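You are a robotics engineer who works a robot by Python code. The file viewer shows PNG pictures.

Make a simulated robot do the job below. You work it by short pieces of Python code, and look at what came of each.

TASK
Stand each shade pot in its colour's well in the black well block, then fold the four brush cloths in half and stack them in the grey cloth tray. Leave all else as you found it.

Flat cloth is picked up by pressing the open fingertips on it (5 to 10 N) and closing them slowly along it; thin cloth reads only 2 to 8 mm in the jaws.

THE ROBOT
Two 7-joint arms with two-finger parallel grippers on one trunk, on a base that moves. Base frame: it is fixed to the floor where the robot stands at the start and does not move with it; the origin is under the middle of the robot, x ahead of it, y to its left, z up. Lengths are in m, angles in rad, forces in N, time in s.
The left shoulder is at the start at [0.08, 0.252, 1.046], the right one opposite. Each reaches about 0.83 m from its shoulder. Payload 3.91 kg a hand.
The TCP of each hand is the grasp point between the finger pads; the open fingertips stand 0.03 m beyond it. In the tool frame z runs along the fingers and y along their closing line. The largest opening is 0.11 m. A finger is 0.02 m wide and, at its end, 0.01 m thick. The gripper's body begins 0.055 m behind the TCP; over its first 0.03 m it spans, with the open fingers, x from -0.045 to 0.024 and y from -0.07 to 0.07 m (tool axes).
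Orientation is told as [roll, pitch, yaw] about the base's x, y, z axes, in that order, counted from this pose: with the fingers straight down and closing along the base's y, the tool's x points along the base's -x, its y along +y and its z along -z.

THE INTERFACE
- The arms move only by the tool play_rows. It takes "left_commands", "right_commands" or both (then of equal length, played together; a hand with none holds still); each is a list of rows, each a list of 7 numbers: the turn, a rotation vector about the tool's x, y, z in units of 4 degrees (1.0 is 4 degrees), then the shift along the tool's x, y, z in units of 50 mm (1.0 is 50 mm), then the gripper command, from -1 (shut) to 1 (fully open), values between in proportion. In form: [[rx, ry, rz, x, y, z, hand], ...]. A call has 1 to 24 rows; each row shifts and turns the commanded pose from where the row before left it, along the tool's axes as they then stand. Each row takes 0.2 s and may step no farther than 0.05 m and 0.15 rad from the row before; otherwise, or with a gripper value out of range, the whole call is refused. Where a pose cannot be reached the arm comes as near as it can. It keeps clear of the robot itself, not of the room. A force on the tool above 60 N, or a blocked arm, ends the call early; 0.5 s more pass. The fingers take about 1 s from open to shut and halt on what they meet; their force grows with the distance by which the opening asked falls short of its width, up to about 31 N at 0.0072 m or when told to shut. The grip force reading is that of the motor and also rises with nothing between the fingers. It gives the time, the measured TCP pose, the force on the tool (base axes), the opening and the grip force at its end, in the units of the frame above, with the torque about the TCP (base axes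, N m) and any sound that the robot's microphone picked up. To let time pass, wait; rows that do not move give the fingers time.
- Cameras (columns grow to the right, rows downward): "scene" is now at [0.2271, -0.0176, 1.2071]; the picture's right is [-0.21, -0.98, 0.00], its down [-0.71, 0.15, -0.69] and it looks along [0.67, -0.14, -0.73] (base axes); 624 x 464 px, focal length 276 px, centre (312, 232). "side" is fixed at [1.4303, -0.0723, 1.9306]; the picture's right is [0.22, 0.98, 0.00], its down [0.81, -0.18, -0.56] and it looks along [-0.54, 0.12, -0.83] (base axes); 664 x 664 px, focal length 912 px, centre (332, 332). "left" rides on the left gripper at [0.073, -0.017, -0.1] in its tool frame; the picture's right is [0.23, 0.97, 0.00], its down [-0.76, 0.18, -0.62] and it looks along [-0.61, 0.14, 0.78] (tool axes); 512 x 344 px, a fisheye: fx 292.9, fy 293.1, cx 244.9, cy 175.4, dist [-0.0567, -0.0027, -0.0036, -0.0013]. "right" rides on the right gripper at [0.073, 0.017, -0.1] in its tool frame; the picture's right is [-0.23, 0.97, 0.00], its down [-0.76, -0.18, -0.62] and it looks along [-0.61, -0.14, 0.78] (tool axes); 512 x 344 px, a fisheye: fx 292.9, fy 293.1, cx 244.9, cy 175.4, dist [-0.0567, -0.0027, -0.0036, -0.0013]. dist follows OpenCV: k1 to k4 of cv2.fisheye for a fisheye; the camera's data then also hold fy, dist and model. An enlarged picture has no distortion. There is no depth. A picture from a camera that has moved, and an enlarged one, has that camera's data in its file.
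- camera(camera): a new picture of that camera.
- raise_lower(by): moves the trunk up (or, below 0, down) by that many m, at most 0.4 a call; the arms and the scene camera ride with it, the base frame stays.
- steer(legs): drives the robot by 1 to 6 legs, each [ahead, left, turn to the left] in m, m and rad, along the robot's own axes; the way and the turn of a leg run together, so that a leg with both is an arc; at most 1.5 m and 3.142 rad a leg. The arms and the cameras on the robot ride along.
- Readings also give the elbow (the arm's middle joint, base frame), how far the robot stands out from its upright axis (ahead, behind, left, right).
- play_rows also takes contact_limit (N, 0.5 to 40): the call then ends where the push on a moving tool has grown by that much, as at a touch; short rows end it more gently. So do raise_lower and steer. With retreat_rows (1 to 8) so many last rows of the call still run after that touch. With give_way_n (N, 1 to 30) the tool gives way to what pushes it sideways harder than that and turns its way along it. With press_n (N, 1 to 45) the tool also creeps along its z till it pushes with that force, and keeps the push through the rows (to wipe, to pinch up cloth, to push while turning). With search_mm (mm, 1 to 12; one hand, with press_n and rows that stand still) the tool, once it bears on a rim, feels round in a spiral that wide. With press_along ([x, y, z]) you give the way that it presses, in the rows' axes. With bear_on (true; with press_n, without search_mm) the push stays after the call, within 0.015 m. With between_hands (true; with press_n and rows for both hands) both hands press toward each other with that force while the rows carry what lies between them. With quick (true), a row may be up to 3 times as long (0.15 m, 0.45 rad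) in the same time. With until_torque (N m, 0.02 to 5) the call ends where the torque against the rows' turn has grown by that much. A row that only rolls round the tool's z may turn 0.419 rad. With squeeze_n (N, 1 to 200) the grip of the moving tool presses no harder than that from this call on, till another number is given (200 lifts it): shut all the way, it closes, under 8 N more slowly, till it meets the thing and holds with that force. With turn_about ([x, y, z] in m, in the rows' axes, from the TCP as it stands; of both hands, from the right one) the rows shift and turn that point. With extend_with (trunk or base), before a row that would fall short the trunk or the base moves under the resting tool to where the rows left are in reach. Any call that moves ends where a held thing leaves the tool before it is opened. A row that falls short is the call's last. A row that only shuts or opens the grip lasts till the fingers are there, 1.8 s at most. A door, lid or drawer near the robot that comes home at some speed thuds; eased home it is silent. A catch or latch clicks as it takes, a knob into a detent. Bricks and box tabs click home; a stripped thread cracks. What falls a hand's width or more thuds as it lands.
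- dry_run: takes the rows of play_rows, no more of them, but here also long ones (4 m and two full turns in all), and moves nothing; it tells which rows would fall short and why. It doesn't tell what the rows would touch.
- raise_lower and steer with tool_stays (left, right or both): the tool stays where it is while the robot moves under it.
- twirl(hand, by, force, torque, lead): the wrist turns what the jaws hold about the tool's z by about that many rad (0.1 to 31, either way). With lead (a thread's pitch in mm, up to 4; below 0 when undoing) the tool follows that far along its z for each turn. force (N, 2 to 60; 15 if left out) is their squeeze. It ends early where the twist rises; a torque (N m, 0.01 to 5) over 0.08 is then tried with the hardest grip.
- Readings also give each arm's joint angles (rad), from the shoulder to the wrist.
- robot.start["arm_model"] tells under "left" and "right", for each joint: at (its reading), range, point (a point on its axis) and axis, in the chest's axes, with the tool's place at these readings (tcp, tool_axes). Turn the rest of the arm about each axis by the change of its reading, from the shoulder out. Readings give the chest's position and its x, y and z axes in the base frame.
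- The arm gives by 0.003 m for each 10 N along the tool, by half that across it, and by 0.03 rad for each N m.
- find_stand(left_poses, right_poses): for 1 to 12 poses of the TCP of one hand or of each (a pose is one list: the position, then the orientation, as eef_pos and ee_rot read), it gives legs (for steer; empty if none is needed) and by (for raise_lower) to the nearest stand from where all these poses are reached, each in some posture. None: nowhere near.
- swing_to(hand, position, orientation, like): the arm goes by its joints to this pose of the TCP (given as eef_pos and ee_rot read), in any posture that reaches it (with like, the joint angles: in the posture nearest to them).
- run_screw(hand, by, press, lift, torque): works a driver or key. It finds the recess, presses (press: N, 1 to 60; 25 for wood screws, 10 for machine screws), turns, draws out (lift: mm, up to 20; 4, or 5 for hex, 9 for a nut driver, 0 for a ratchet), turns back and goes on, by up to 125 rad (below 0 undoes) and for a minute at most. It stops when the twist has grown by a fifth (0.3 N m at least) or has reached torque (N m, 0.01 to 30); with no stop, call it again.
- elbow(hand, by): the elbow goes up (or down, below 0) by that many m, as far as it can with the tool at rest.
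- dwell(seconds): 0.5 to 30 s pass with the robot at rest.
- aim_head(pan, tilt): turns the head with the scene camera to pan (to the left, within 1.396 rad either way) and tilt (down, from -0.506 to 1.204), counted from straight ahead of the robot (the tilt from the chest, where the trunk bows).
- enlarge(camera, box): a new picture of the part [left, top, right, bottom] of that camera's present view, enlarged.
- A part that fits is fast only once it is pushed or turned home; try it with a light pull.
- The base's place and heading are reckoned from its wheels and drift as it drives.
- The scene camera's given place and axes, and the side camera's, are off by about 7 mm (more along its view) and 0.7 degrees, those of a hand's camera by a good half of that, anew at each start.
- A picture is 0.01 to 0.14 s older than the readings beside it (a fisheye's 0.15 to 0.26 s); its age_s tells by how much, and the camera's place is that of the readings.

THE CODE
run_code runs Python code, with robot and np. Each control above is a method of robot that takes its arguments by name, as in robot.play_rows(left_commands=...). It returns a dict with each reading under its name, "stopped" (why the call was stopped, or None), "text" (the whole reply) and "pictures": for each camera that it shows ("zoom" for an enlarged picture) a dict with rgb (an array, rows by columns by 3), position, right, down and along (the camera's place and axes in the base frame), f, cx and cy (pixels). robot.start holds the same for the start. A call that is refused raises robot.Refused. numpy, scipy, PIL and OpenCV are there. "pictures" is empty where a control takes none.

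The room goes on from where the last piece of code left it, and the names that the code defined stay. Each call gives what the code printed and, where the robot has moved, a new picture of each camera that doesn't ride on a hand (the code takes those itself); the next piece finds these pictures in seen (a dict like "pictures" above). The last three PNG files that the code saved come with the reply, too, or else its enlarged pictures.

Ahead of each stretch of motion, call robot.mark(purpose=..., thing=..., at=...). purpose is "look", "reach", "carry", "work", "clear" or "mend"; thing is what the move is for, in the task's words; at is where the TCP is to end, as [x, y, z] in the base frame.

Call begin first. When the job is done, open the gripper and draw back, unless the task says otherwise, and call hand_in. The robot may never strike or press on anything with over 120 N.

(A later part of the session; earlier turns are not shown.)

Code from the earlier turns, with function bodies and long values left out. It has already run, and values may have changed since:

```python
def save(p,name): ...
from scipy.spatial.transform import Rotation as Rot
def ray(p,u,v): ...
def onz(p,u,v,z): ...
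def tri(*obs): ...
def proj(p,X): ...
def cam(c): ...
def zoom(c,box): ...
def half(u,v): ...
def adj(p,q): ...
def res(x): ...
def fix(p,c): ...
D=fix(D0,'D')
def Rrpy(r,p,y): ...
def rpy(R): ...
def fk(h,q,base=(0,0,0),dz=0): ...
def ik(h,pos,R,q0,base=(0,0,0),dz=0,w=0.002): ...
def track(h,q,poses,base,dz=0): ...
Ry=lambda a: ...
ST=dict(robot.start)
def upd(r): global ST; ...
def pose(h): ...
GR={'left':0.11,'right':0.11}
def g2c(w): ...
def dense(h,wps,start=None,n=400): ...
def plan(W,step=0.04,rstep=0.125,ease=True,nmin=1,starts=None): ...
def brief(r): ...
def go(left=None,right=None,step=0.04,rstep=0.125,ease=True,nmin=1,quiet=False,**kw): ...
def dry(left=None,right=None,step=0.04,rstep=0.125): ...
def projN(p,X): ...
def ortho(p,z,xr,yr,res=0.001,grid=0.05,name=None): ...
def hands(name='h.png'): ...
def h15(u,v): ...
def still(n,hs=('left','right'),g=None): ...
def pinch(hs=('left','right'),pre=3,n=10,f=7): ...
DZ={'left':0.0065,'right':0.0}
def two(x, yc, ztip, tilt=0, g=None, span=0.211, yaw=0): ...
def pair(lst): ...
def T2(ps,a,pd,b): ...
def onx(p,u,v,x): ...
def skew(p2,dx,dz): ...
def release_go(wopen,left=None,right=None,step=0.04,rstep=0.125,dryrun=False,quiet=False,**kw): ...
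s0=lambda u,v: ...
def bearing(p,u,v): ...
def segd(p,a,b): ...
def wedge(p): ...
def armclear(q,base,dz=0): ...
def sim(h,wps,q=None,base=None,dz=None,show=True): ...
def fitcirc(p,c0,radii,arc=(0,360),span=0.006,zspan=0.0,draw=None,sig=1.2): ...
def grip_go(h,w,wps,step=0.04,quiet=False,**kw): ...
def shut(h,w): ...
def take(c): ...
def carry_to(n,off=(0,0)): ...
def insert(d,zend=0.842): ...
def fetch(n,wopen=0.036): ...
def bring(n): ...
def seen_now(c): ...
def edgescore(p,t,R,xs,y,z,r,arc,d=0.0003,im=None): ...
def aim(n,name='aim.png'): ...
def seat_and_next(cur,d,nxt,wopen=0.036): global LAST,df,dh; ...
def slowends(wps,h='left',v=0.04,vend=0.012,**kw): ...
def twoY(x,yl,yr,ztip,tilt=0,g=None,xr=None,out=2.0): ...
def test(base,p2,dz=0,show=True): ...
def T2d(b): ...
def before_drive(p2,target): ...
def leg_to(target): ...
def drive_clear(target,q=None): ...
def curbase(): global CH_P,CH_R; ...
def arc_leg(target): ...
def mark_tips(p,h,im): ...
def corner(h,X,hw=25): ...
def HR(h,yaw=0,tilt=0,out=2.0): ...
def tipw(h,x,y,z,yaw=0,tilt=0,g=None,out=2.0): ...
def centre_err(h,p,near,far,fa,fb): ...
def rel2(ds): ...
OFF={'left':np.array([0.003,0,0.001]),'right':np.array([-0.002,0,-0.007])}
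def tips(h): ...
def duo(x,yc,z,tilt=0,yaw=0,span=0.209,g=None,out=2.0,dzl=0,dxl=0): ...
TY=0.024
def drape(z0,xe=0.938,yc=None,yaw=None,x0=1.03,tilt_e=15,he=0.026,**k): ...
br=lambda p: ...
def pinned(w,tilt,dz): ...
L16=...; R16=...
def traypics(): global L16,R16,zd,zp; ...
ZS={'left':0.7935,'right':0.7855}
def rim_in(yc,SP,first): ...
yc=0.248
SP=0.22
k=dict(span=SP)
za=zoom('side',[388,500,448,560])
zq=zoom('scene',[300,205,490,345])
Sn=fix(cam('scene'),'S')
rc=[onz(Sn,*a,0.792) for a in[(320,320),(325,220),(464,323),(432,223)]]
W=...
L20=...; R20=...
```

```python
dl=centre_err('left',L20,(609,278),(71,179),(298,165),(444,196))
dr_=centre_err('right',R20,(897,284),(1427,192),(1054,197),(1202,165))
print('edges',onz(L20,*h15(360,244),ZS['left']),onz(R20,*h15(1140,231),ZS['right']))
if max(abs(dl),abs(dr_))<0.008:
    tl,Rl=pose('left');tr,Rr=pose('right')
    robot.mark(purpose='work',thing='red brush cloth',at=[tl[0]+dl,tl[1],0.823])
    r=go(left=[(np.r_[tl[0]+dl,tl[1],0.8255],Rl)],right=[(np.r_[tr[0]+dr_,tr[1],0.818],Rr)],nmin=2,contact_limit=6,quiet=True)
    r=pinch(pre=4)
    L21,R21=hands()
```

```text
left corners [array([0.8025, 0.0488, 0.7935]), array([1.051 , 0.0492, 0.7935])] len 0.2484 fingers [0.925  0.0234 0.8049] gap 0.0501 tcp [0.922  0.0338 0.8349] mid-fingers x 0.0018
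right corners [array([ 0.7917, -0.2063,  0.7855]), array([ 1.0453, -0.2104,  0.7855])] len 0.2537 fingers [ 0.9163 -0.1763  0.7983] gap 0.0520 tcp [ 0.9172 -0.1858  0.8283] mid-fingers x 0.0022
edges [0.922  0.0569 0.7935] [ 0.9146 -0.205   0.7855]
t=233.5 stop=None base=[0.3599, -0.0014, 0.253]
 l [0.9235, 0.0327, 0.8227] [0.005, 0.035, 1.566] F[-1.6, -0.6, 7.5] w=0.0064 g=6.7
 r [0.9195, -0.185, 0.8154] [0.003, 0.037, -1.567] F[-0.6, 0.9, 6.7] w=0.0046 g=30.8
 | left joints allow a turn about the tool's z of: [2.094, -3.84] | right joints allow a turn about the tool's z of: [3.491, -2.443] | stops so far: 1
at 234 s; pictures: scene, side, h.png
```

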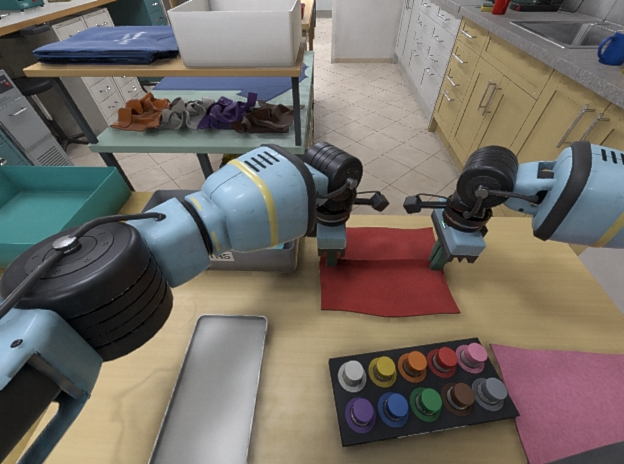

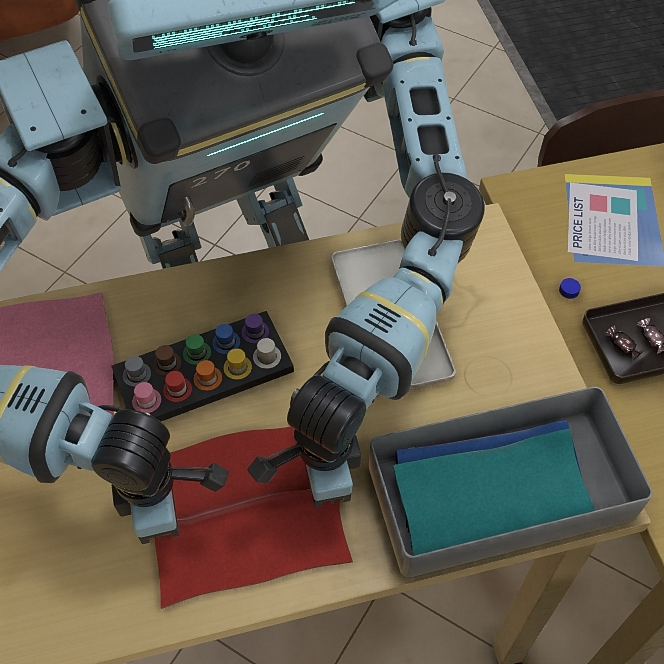

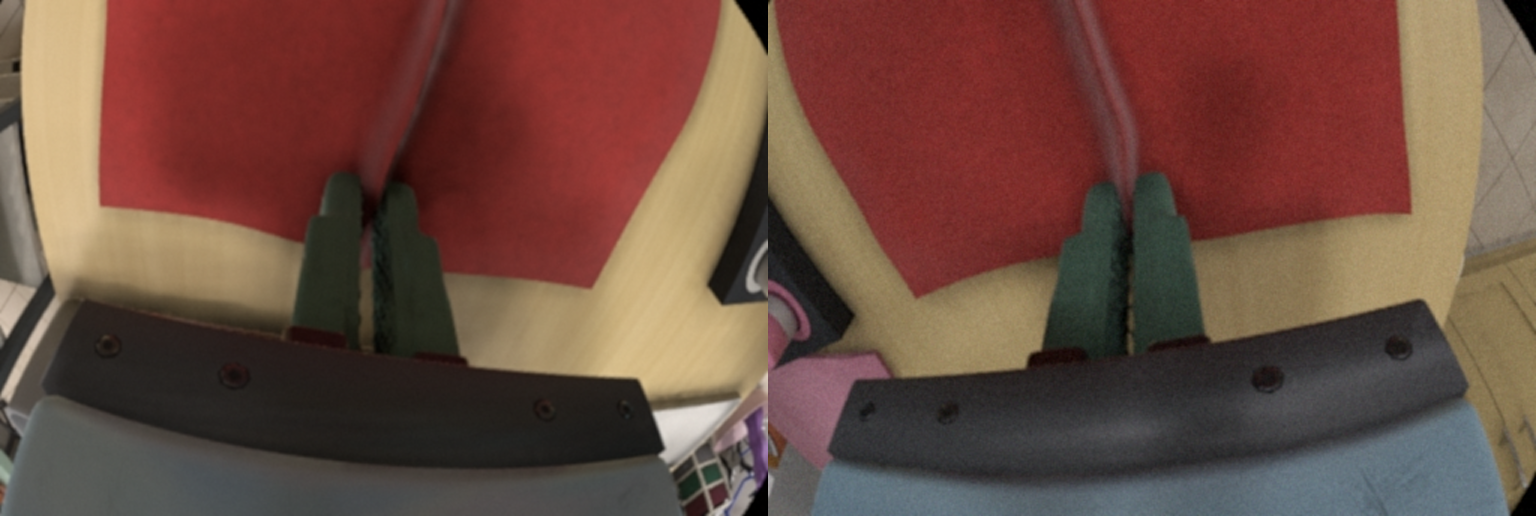

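```python
SP=0.216;yc=0.248;k=dict(span=SP);print(tips('left'),tips('right'))
W=pair([duo(0.922,-0.076,0.825,1,-0.003,**k),duo(0.93,-0.075,0.91,6,0,**k),duo(0.975,-0.03,0.99,18,0.01,**k),duo(1.05,0.13,0.998,33,0.03,**k),duo(1.085,yc-0.012,0.985,39,TY,**k),duo(1.09,yc,0.955,40,TY,**k)])
rows=plan(W,0.028,0.09);tx=robot.dry_run(**rows)['text'];print(len(rows['left_commands']),tx)
if 'every row' in tx:
    robot.mark(purpose='carry',thing='red brush cloth',at=list(duo(0.942,yc,0.838,22,TY,**k)[0][0]))
    r=go(**W,step=0.028,rstep=0.09)
    zp=zoom('scene',[150,130,330,265]);save(br(zp),'zp.png')
    zd=zoom('side',[380,430,664,640]);save(br(zd),'zd.png')
    u,v=proj(D,tips('right')-[0,0,0.05]);ze=zoom('side',[u-45,v-45,u+45,v+45]);save(br(ze),'ze.png')
```

```text
[0.9233 0.0317 0.7927] [ 0.9196 -0.1839  0.7854]
21 every row is in reach
t=238.3 stop=None base=[0.3599, -0.0014, 0.253]
 l [1.0709, 0.3574, 0.9766] [-0.698, 0.023, 1.572] F[-0.8, -1.0, 0.1] w=0.0057 g=5.2
 r [1.0732, 0.1378, 0.9653] [0.691, 0.027, -1.523] F[0.1, 1.2, -0.4] w=0.0044 g=31.4
 | left joints allow a turn about the tool's z of: [1.745, -4.363] | right joints allow a turn about the tool's z of: [3.665, -2.793] | stops so far: 1
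at 239 s; pictures: scene, side, zp.png, zd.png, ze.png
```

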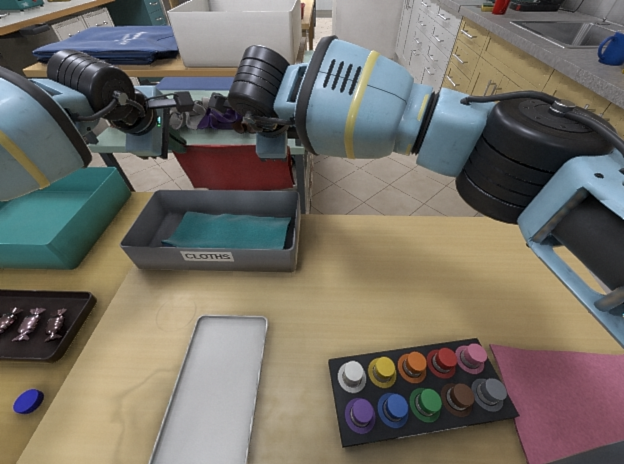

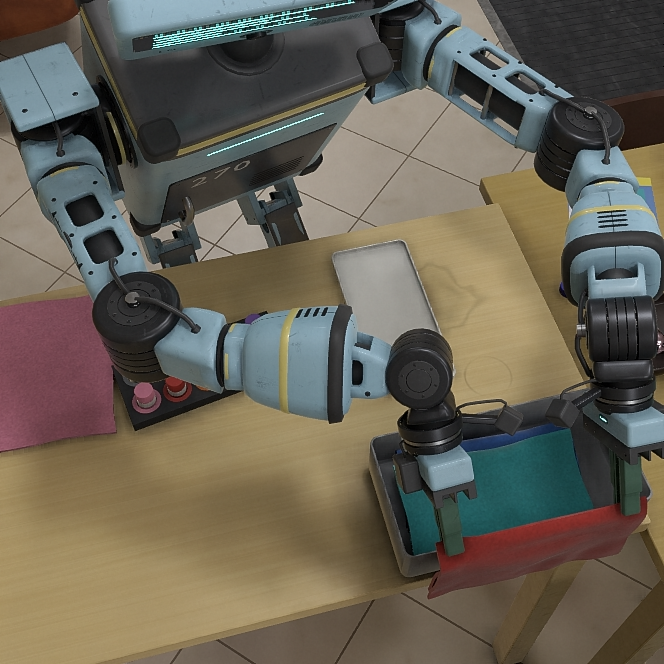

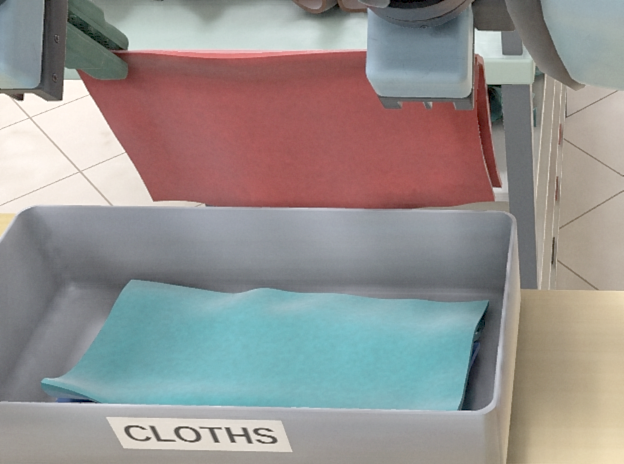

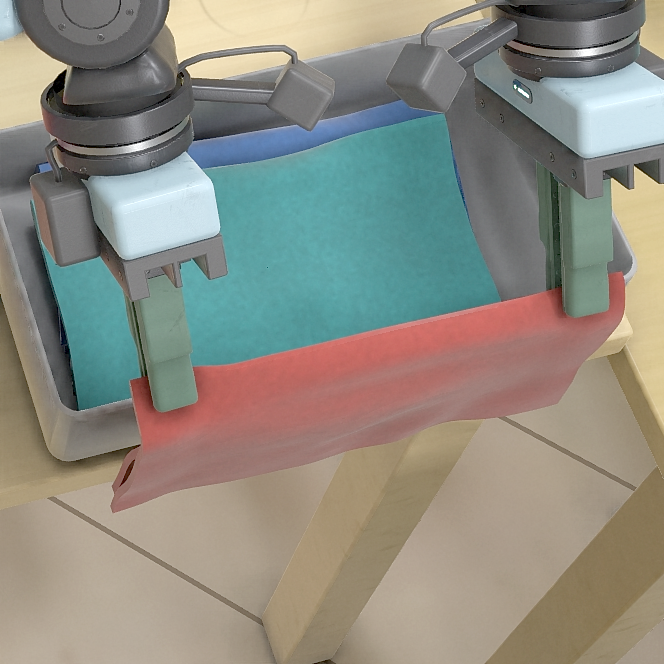

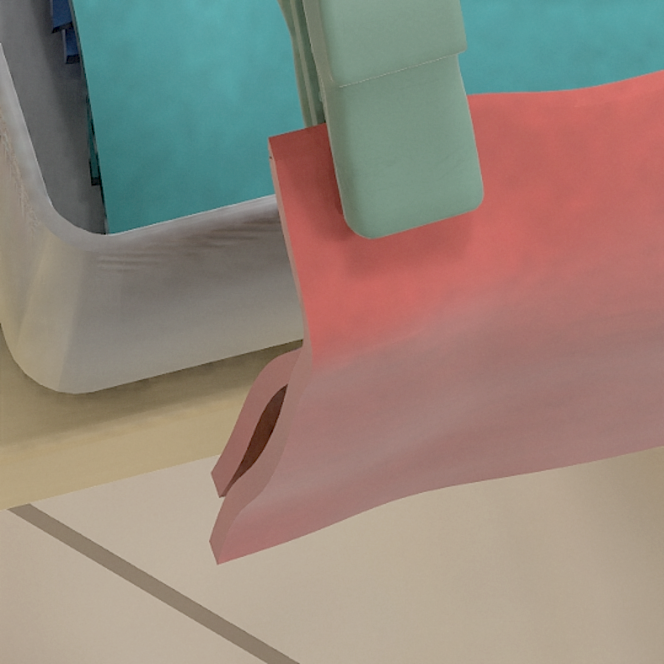

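```python
def rim_drape(ztop,xe=0.94):
    return pair([duo(1.08,yc,0.922,39,TY,**k),duo(1.05,yc,0.90,37,TY,**k),duo(1.012,yc,0.884,34,TY,**k),duo(0.978,yc,ztop+0.061,30,TY,**k),duo(0.955,yc,ztop+0.046,26,TY,**k),duo(xe,yc,ztop+0.028,22,TY,**k)])
W=rim_drape(0.811)
rows=plan(W,0.014);tx=robot.dry_run(**rows)['text'];print(len(rows['left_commands']),tx)
if 'every row' in tx:
    r=go(**W,step=0.014)
    traypics()
```

```text
15 every row is in reach
t=242.9 stop=None base=[0.3599, -0.0014, 0.253]
 l [0.9292, 0.3565, 0.8674] [-0.388, 0.037, 1.585] F[-0.3, -0.4, 0.1] w=0.0057 g=4.7
 r [0.9301, 0.1394, 0.8602] [0.389, 0.028, -1.536] F[0.1, 0.5, -0.3] w=0.0041 g=31.3
 | left joints allow a turn about the tool's z of: [2.094, -4.014] | right joints allow a turn about the tool's z of: [3.491, -2.967] | stops so far: 1
at 243 s; pictures: scene, side, zp.png, zd.png, h.png
```

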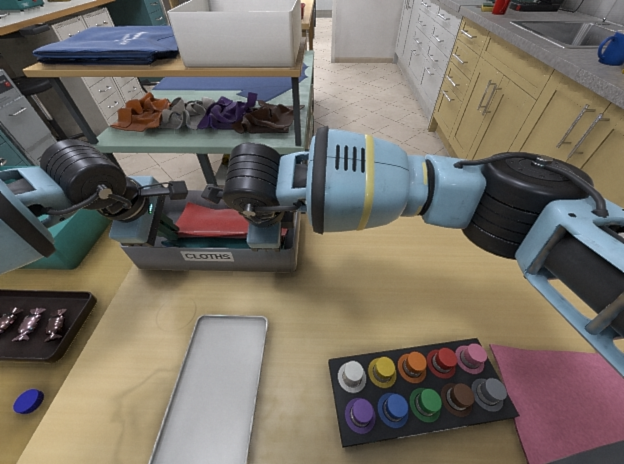

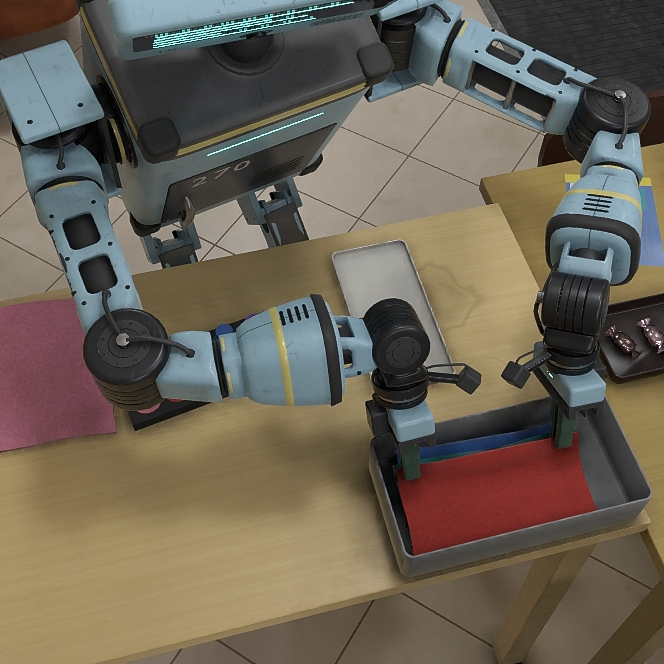

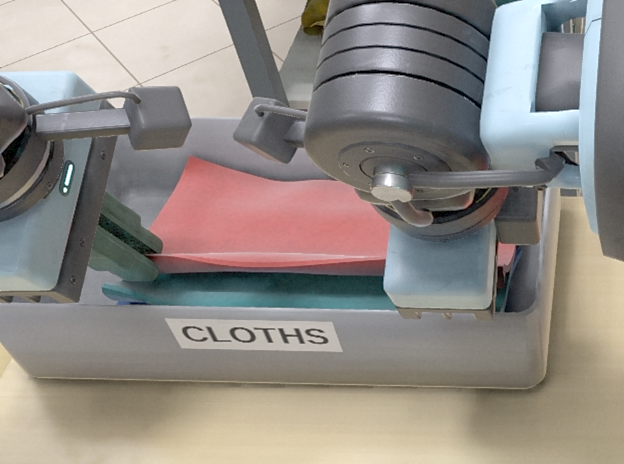

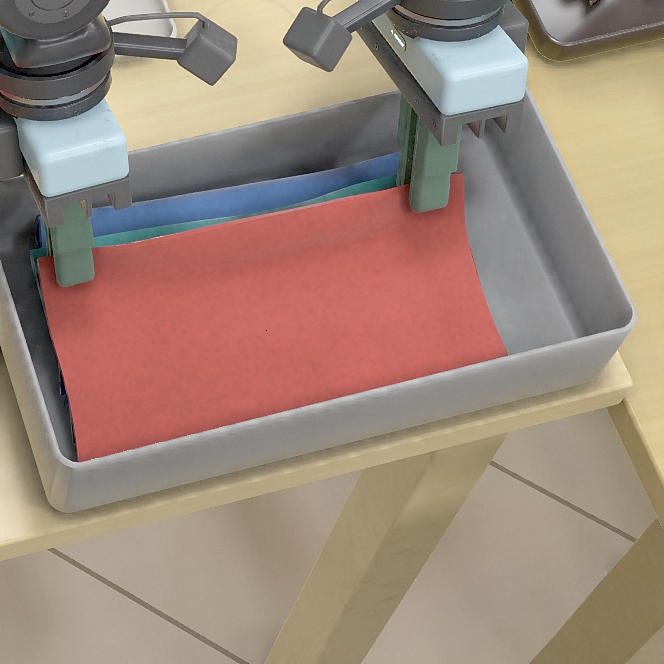

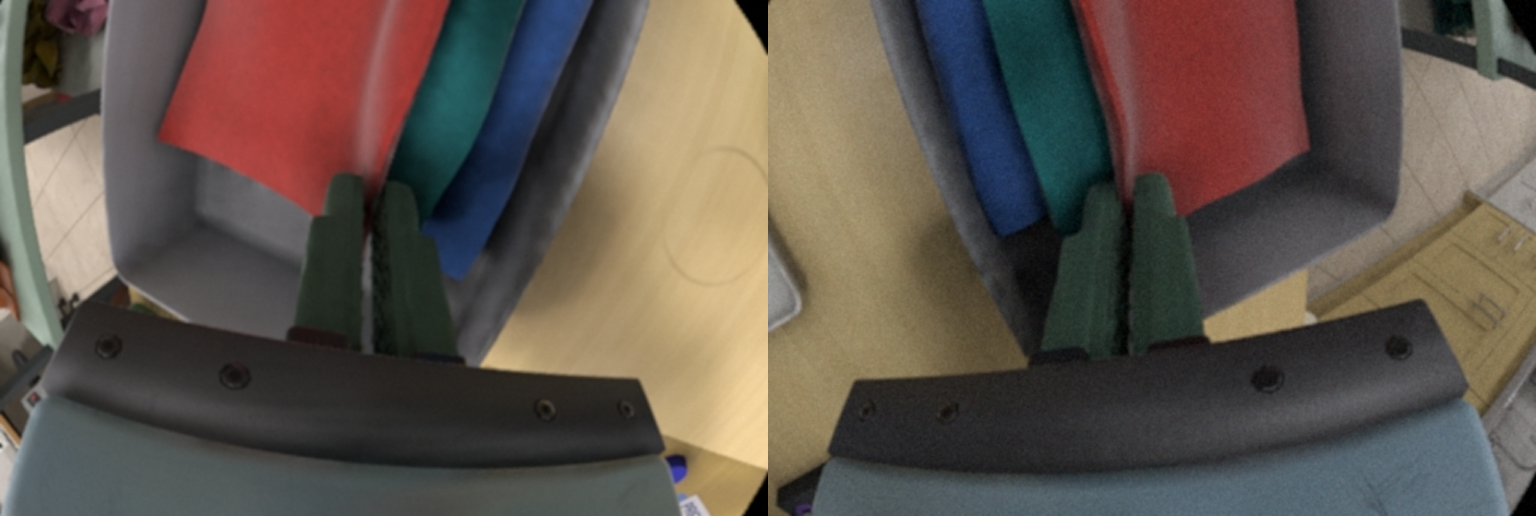

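```python
r=go(**pair([duo(0.928,yc,0.839,19,TY,dxl=-0.002,**k)]),step=0.008,nmin=2)
traypics()
za=zoom('side',[388,500,448,560]);save(br(za),'zd.png')
```

```text
t=244.0 stop=None base=[0.3599, -0.0014, 0.253]
 l [0.9183, 0.3562, 0.8682] [-0.33, 0.035, 1.585] F[-0.2, -0.5, 0.1] w=0.0055 g=4.1
 r [0.9199, 0.1387, 0.8602] [0.33, 0.037, -1.536] F[0.2, 0.9, -0.2] w=0.0041 g=30.8
 | left joints allow a turn about the tool's z of: [2.094, -4.014] | right joints allow a turn about the tool's z of: [3.491, -2.967] | stops so far: 1
at 244 s; pictures: scene, side, zp.png, h.png, zd.png
```

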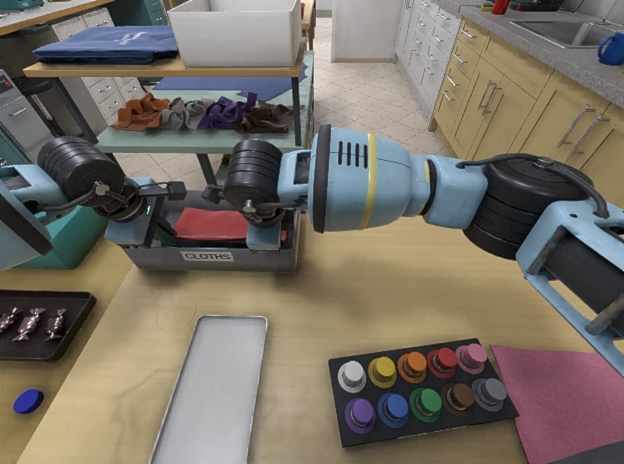

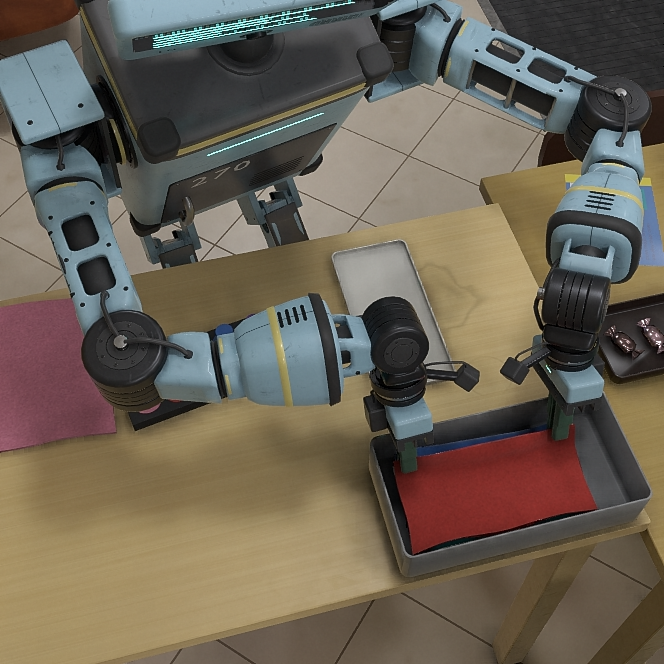

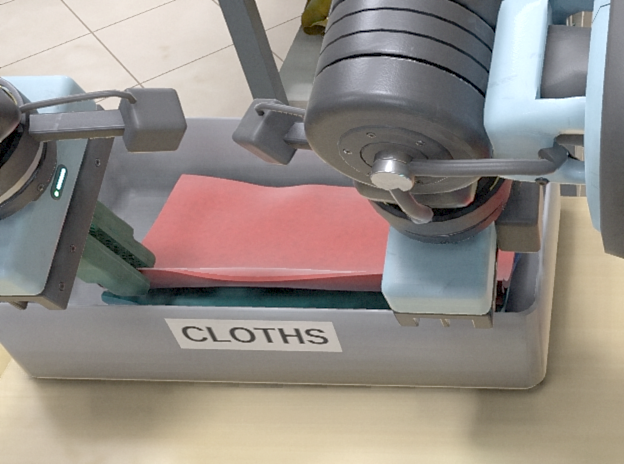

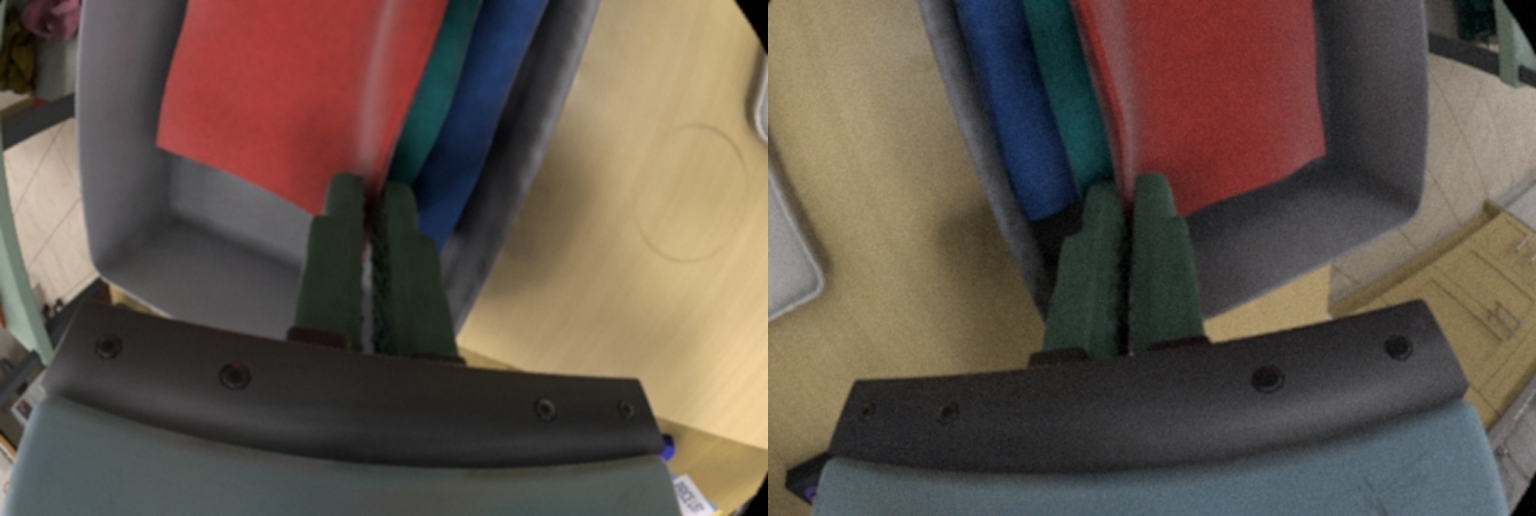

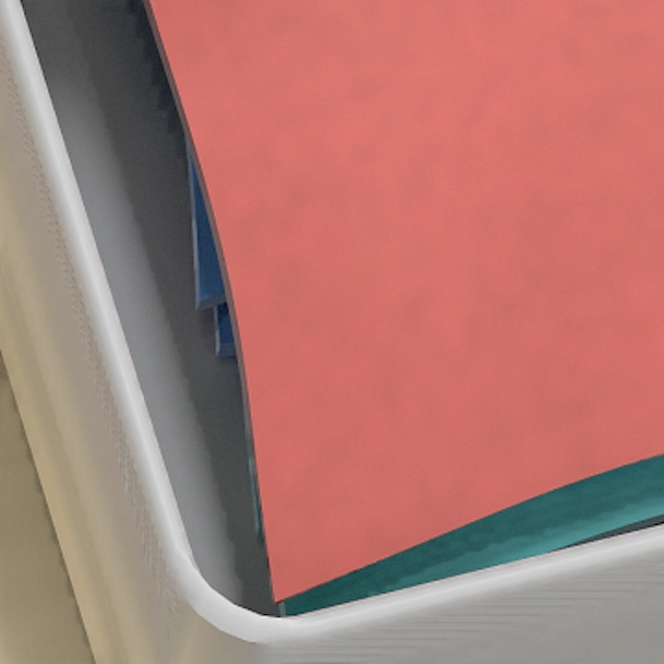

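```python
PS=(0.195,0.08,-0.6)
pk=duo(0.642,-0.356,0.89,0,0,span=0.211,g=0.05)
test(PS,pk);test(PS,duo(0.642,-0.356,0.792,0,0,span=0.211));test(PS,duo(0.642,-0.356,0.995,0,0,span=0.211))
pre=before_drive(pk,PS);print(pre[0][0],pre[1][0])
W=pair([duo(0.925,yc,0.868,16,TY,**k),duo(0.935,yc-0.04,0.895,10,0.14,g=0.025,**k),duo(0.965,0.11,0.895,3,0.58,g=0.04,span=0.214),pre])
sim('left',W['left']);q=sim('right',W['right'])
def arc_clear(target,q):
    b=np.array(curbase()[0]);a=arc_leg(target);o=[]
    for s in np.linspace(0,1,9):
        th=a[2]*s;V=np.eye(2)*s if abs(th)<1e-6 else s*np.array([[np.sin(th),-(1-np.cos(th))],[1-np.cos(th),np.sin(th)]])/th
        xy=b[:2]+Rot.from_euler('z',b[2]).as_matrix()[:2,:2]@V@a[:2];o.append(round(float(armclear(q,(xy[0],xy[1],b[2]+th))),3))
    return o
print(arc_clear(PS,q),arc_leg(PS))
if release_go(0.016,**W,dryrun=True,step=0.03,rstep=0.1):
    robot.mark(purpose='clear',thing='red brush cloth',at=list(pre[0][0]))
    r=release_go(0.016,**W,step=0.03,rstep=0.1)
    zp=zoom('scene',[115,175,315,285]);save(br(zp),'zp.png')
    zd=zoom('side',[380,380,664,620]);save(br(zd),'zd.png')
    print(arc_clear(PS,np.array(ST['right_joint angles'])))
```

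```text
[ 0.2   0.08 -0.6 ] L err 0.000 d 0.551 q2 0.08 | R err 0.000 d 0.605 q2 0.34 | clear 0.124
[ 0.2   0.08 -0.6 ] L err 0.000 d 0.556 q2 0.06 | R err 0.000 d 0.611 q2 0.31 | clear 0.126
[ 0.2   0.08 -0.6 ] L err 0.000 d 0.566 q2 0.06 | R err 0.000 d 0.617 q2 0.29 | clear 0.130
[0.904  0.1209 0.921 ] [ 1.0613 -0.023   0.913 ]
left [0.917 0.357 0.898] err 0.0000 [ 2.04  0.65 -1.5   1.5  -1.75  1.35 -0.96] elbow [0.592 0.506 1.074] 
left [0.918 0.315 0.926] err 0.0000 [ 2.1   0.53 -1.5   1.43 -1.68  1.49 -0.79] elbow [0.62  0.476 1.091] 
left [0.907 0.2   0.926] err 0.0000 [ 2.11  0.28 -1.5   1.37 -1.63  1.6  -0.17] elbow [0.666 0.405 1.093] 
left [0.904 0.121 0.921] err 0.0000 [ 2.1   0.1  -1.49  1.27 -1.61  1.61  0.19] elbow [0.687 0.349 1.089] 
right [0.917 0.139 0.89 ] err 0.0000 [ 1.98  0.19 -1.45  1.47 -1.98  1.6  -0.09] elbow [ 0.823 -0.174  1.051] clear min 0.346 end 0.346
right [0.943 0.099 0.918] err 0.0000 [ 2.01  0.29 -1.38  1.44 -1.84  1.63 -0.34] elbow [ 0.827 -0.206  1.064] clear min 0.346 end 0.346
right [1.021 0.019 0.918] err 0.0000 [ 2.02  0.37 -1.36  1.14 -1.71  1.64 -1.14] elbow [ 0.828 -0.234  1.071] clear min 0.346 end 0.346
right [ 1.061 -0.023  0.913] err 0.0000 [ 2.05  0.34 -1.38  0.88 -1.69  1.67 -1.63] elbow [ 0.829 -0.223  1.077] clear min 0.346 end 0.346
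[0.346, 0.328, 0.3, 0.265, 0.221, 0.179, 0.163, 0.148, 0.124] [-0.181942445803392, 0.053312728546690856, -0.853]
13 every row is in reach
t=247.5 stop=None base=[0.3598, -0.0014, 0.253]
 l [0.9026, 0.1205, 0.9196] [-0.002, 0.03, 2.423] F[-0.5, 0.2, 0.3] w=0.0490 g=0.1
 r [1.0612, -0.0229, 0.9133] [-0.005, 0.033, -0.716] F[0.0, -0.1, -0.4] w=0.0490 g=0.1
 | left joints allow a turn about the tool's z of: [3.142, -2.793] | right joints allow a turn about the tool's z of: [4.712, -1.222] | stops so far: 1
[0.346, 0.328, 0.301, 0.266, 0.223, 0.181, 0.164, 0.149, 0.124]
at 248 s; pictures: scene, side, zp.png, zd.png
```

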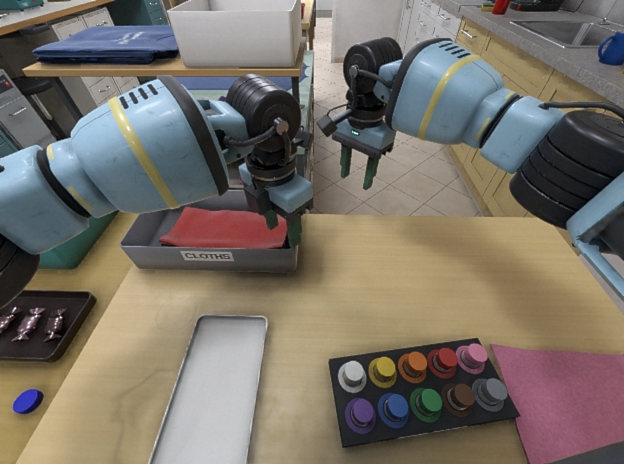

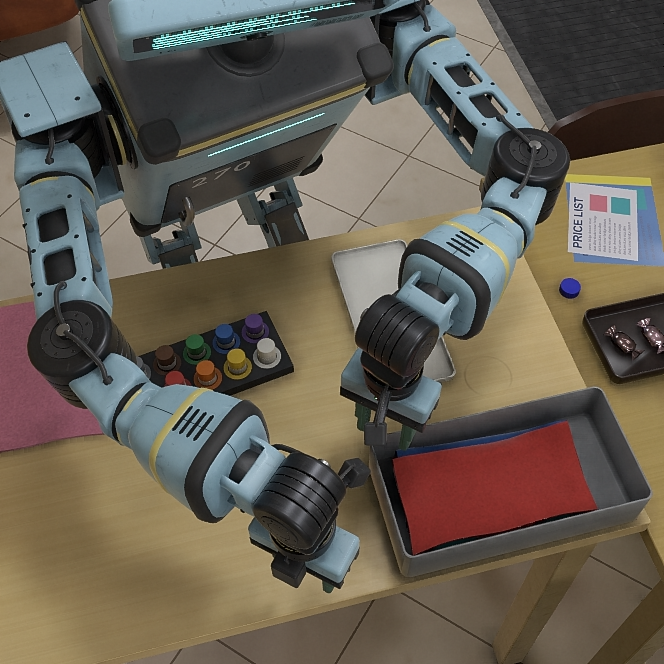

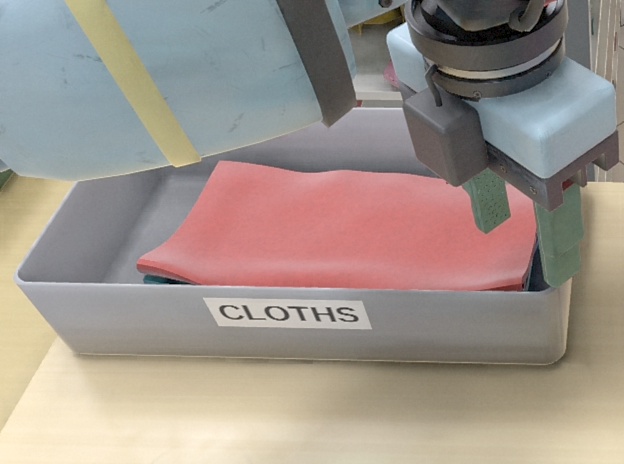

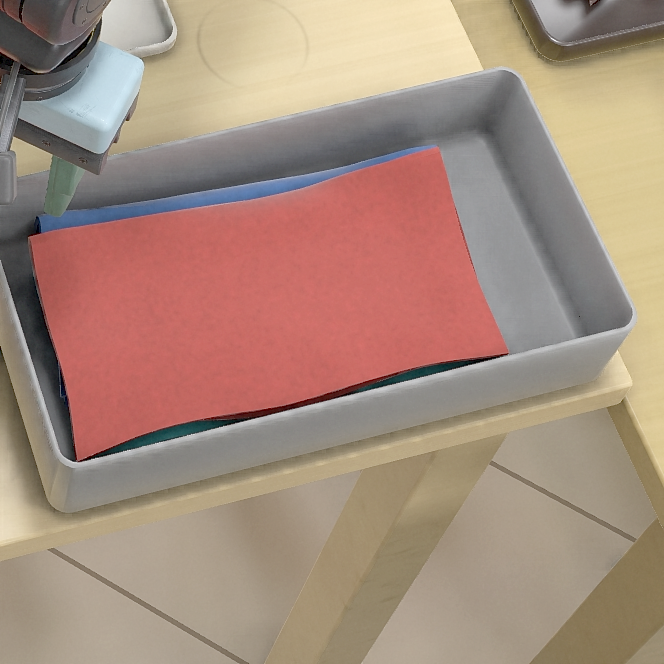

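```python
za=zoom('left',[0,0,260,260]);save(br(za),'za.png')
robot.mark(purpose='reach',thing='pink brush cloth',at=[0.642,-0.25,0.823])
r=upd(robot.steer(legs=[arc_leg(PS)]));brief(r);print(ST['right_elbow'],armclear(np.array(ST['right_joint angles']),*curbase()))
L22,R22=hands()
zp=zoom('scene',[180,150,440,345]);save(zp,'zp.png')
```

```text
t=250.2 stop=None base=[0.195, 0.0757, -0.581]
 l [0.6465, -0.2465, 0.9201] [0.0, 0.032, 1.579] F[-0.2, 0.5, 0.2] w=0.0490 g=0.0
 r [0.6449, -0.4606, 0.913] [-0.004, 0.033, -1.559] F[0.0, 0.0, -0.2] w=0.0490 g=0.1
 | stops so far: 1
[0.3409, -0.4201, 1.077] 0.12567604362187912
at 250 s; pictures: scene, side, za.png, h.png, zp.png
```

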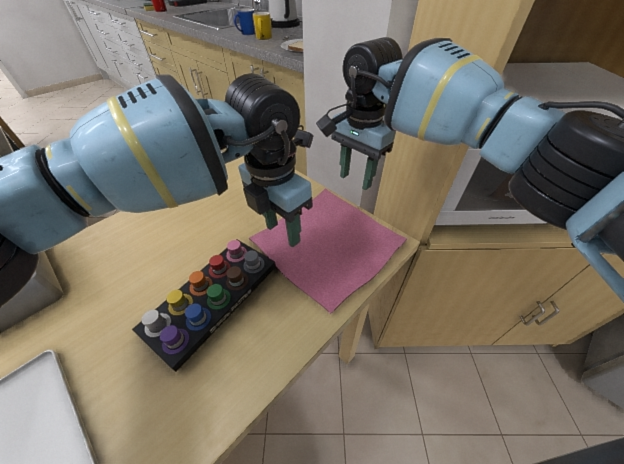

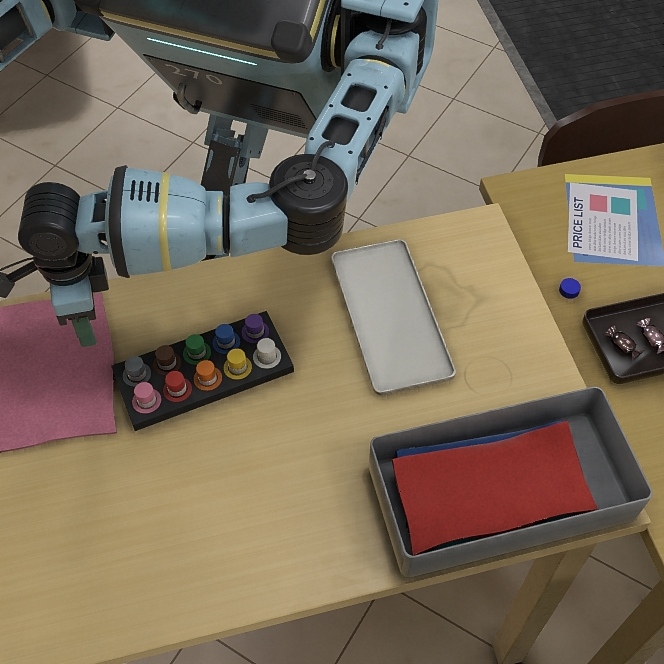

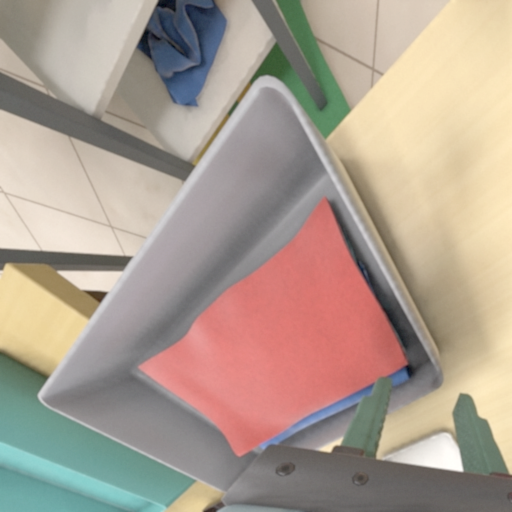

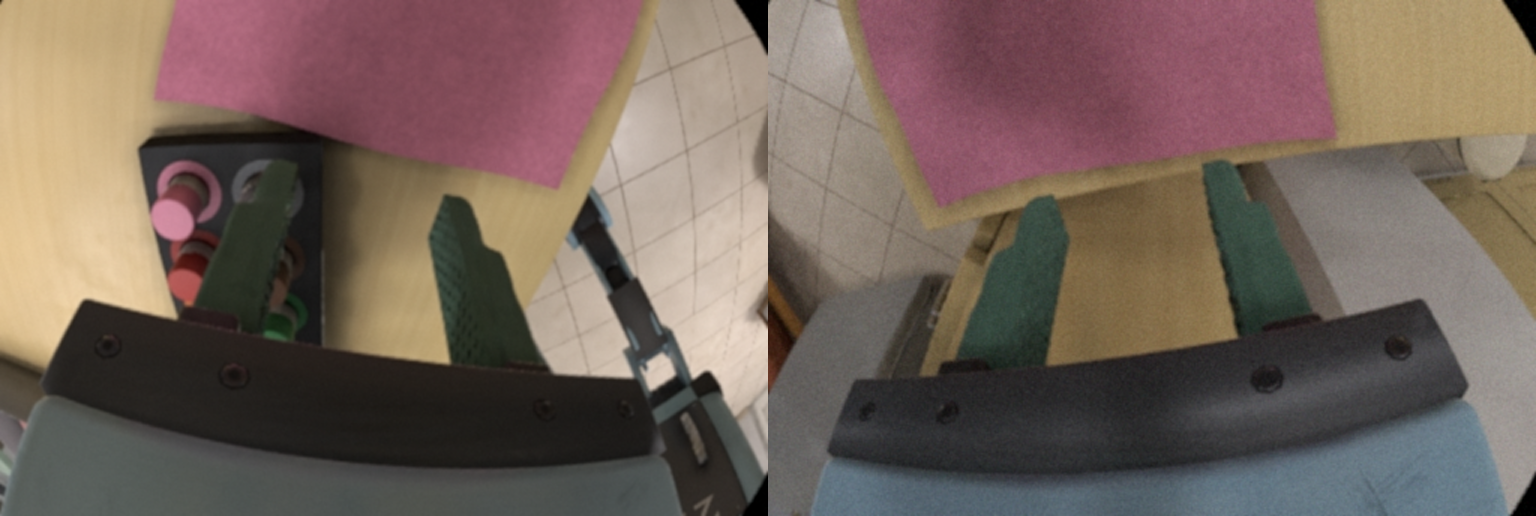

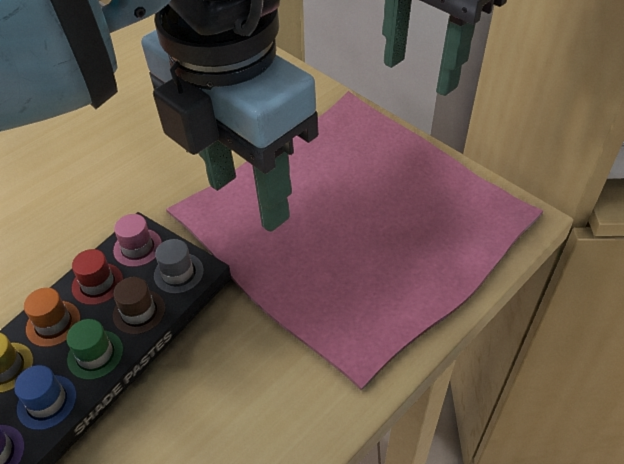

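```python
Lx,Rx=hands()
sp=cam('scene');save(br(sp),'sp.png')
sd=cam('side');save(br(sd),'sd.png')
print(tips('left'),tips('right'),GR,OFF,DZ,ZS)
print(curbase())
```

```text
[ 0.6465 -0.2475  0.8901] [ 0.6448 -0.4596  0.883 ] {'left': 0.05, 'right': 0.05} {'left': array([0.003, 0.   , 0.001]), 'right': array([-0.002,  0.   , -0.007])} {'left': 0.0065, 'right': 0.0} {'left': 0.7935, 'right': 0.7855}
((0.195, 0.0757, -0.581), 0.0)
at 250 s; pictures: h.png, sp.png, sd.png
```

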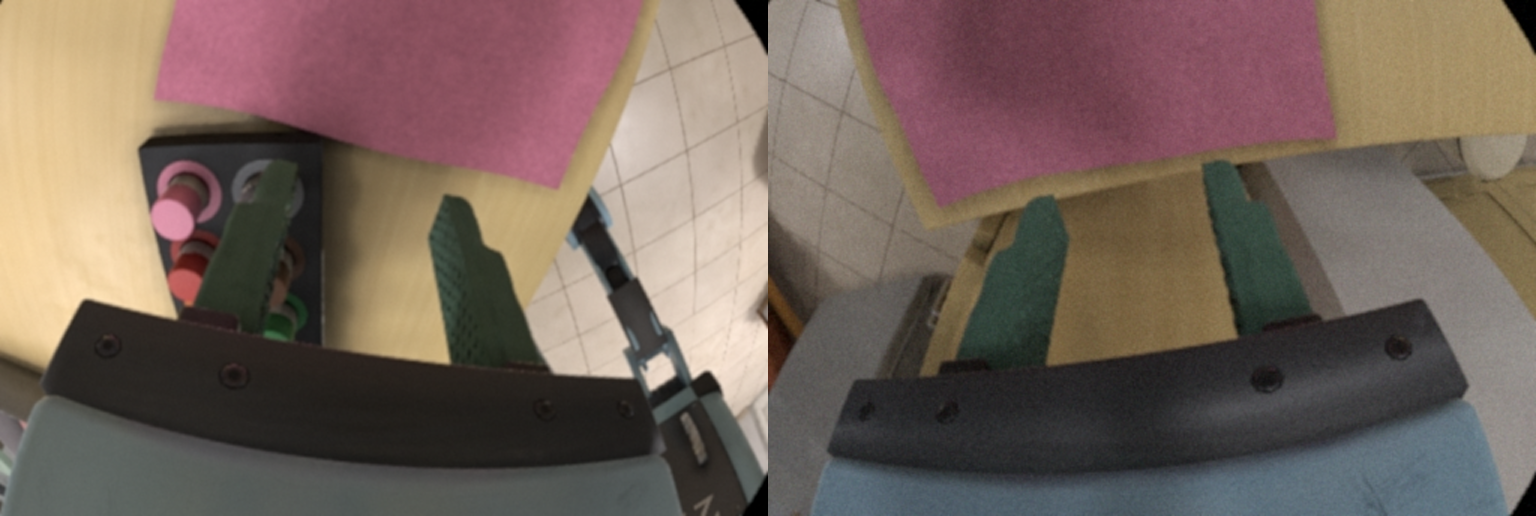

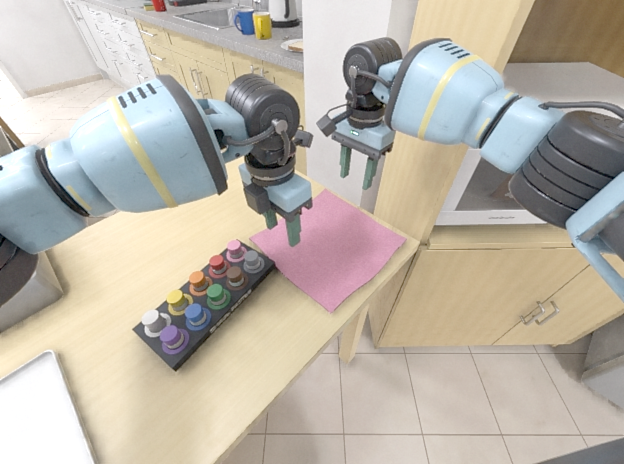

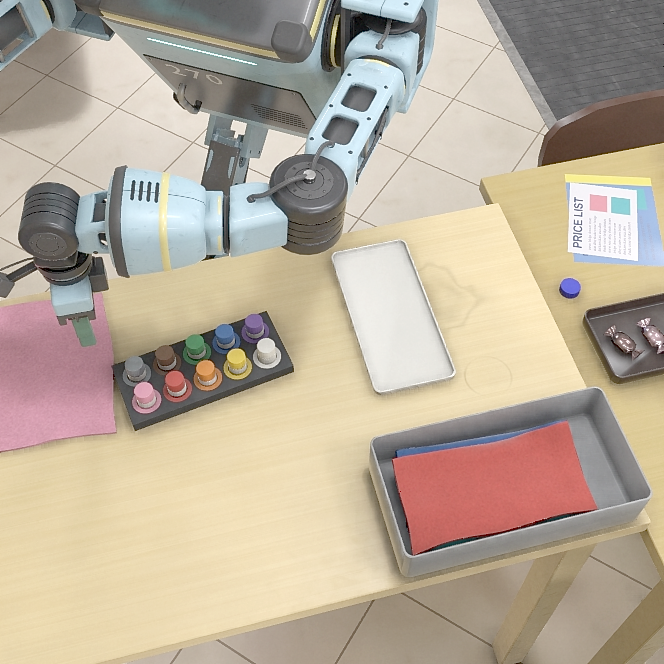

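```python
for h,p,pts in(('left',Lx,[(558,188),(155,99)]),('right',Rx,[(941,207),(1336,137)])):
    c=[onz(p,*h15(*a),ZS[h]) for a in pts];print(h,c,np.mean(c,0),np.linalg.norm(c[0]-c[1]))
print('block corner',onz(Lx,*h15(322,143),ZS['left']+0.016))
w=pair([duo(0.642,-0.356,0.805,0,0,span=0.211)])
print(w['left'][0][0],w['right'][0][0])
sim('right',w['right']);dry(**w,step=0.03)
```

```text
left [array([ 0.5239, -0.2373,  0.7935]), array([ 0.7715, -0.2391,  0.7935])] [ 0.6477 -0.2382  0.7935] 0.24760358088028142
right [array([ 0.5082, -0.4857,  0.7855]), array([ 0.7596, -0.4902,  0.7855])] [ 0.6339 -0.4879  0.7855] 0.251432062893952
block corner [ 0.6692 -0.2341  0.8095]
[ 0.645  -0.2495  0.836 ] [ 0.64   -0.4625  0.828 ]
right [ 0.64  -0.463  0.828] err 0.0000 [ 1.93  0.35 -1.41  0.87 -1.73  1.54 -1.64] elbow [ 0.336 -0.42   1.035] clear min 0.123 end 0.123
5 rows: every row is in reach
at 250 s; pictures: scene, side
```

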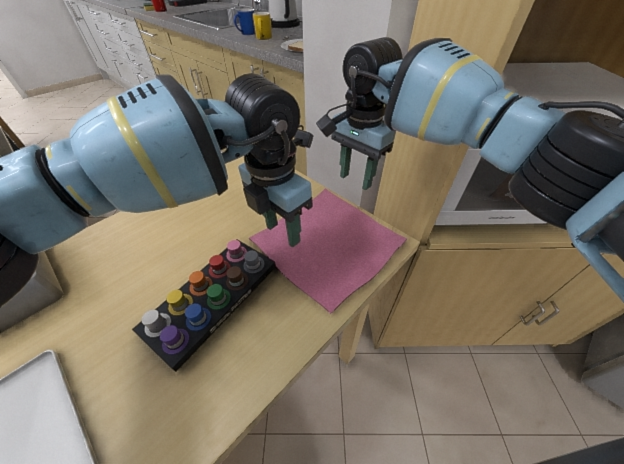

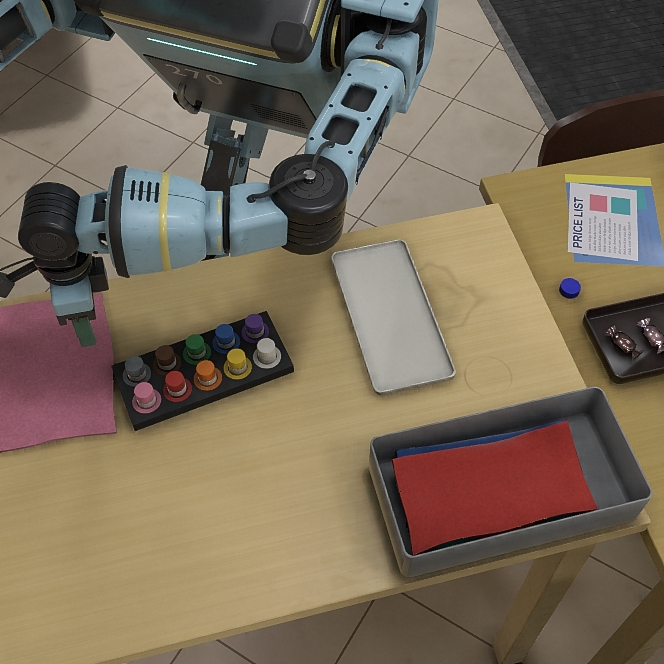

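```python
w=pair([duo(0.641,-0.361,0.805,0,0,span=0.211)])
robot.mark(purpose='reach',thing='pink brush cloth',at=[float(x) for x in w['left'][0][0]])
r=go(**w,step=0.03)
Lx,Rx=hands()
```

```text
t=251.5 stop=None base=[0.1948, 0.0759, -0.581]
 l [0.6435, -0.2545, 0.8363] [-0.002, 0.03, 1.569] F[0.2, 0.1, 0.3] w=0.0490 g=0.1
 r [0.6389, -0.4673, 0.8284] [0.001, 0.036, -1.569] F[-0.2, 0.0, 0.0] w=0.0490 g=0.1
 | left joints allow a turn about the tool's z of: [3.142, -2.793] | right joints allow a turn about the tool's z of: [4.712, -1.222] | stops so far: 1
at 252 s; pictures: scene, side, h.png
```

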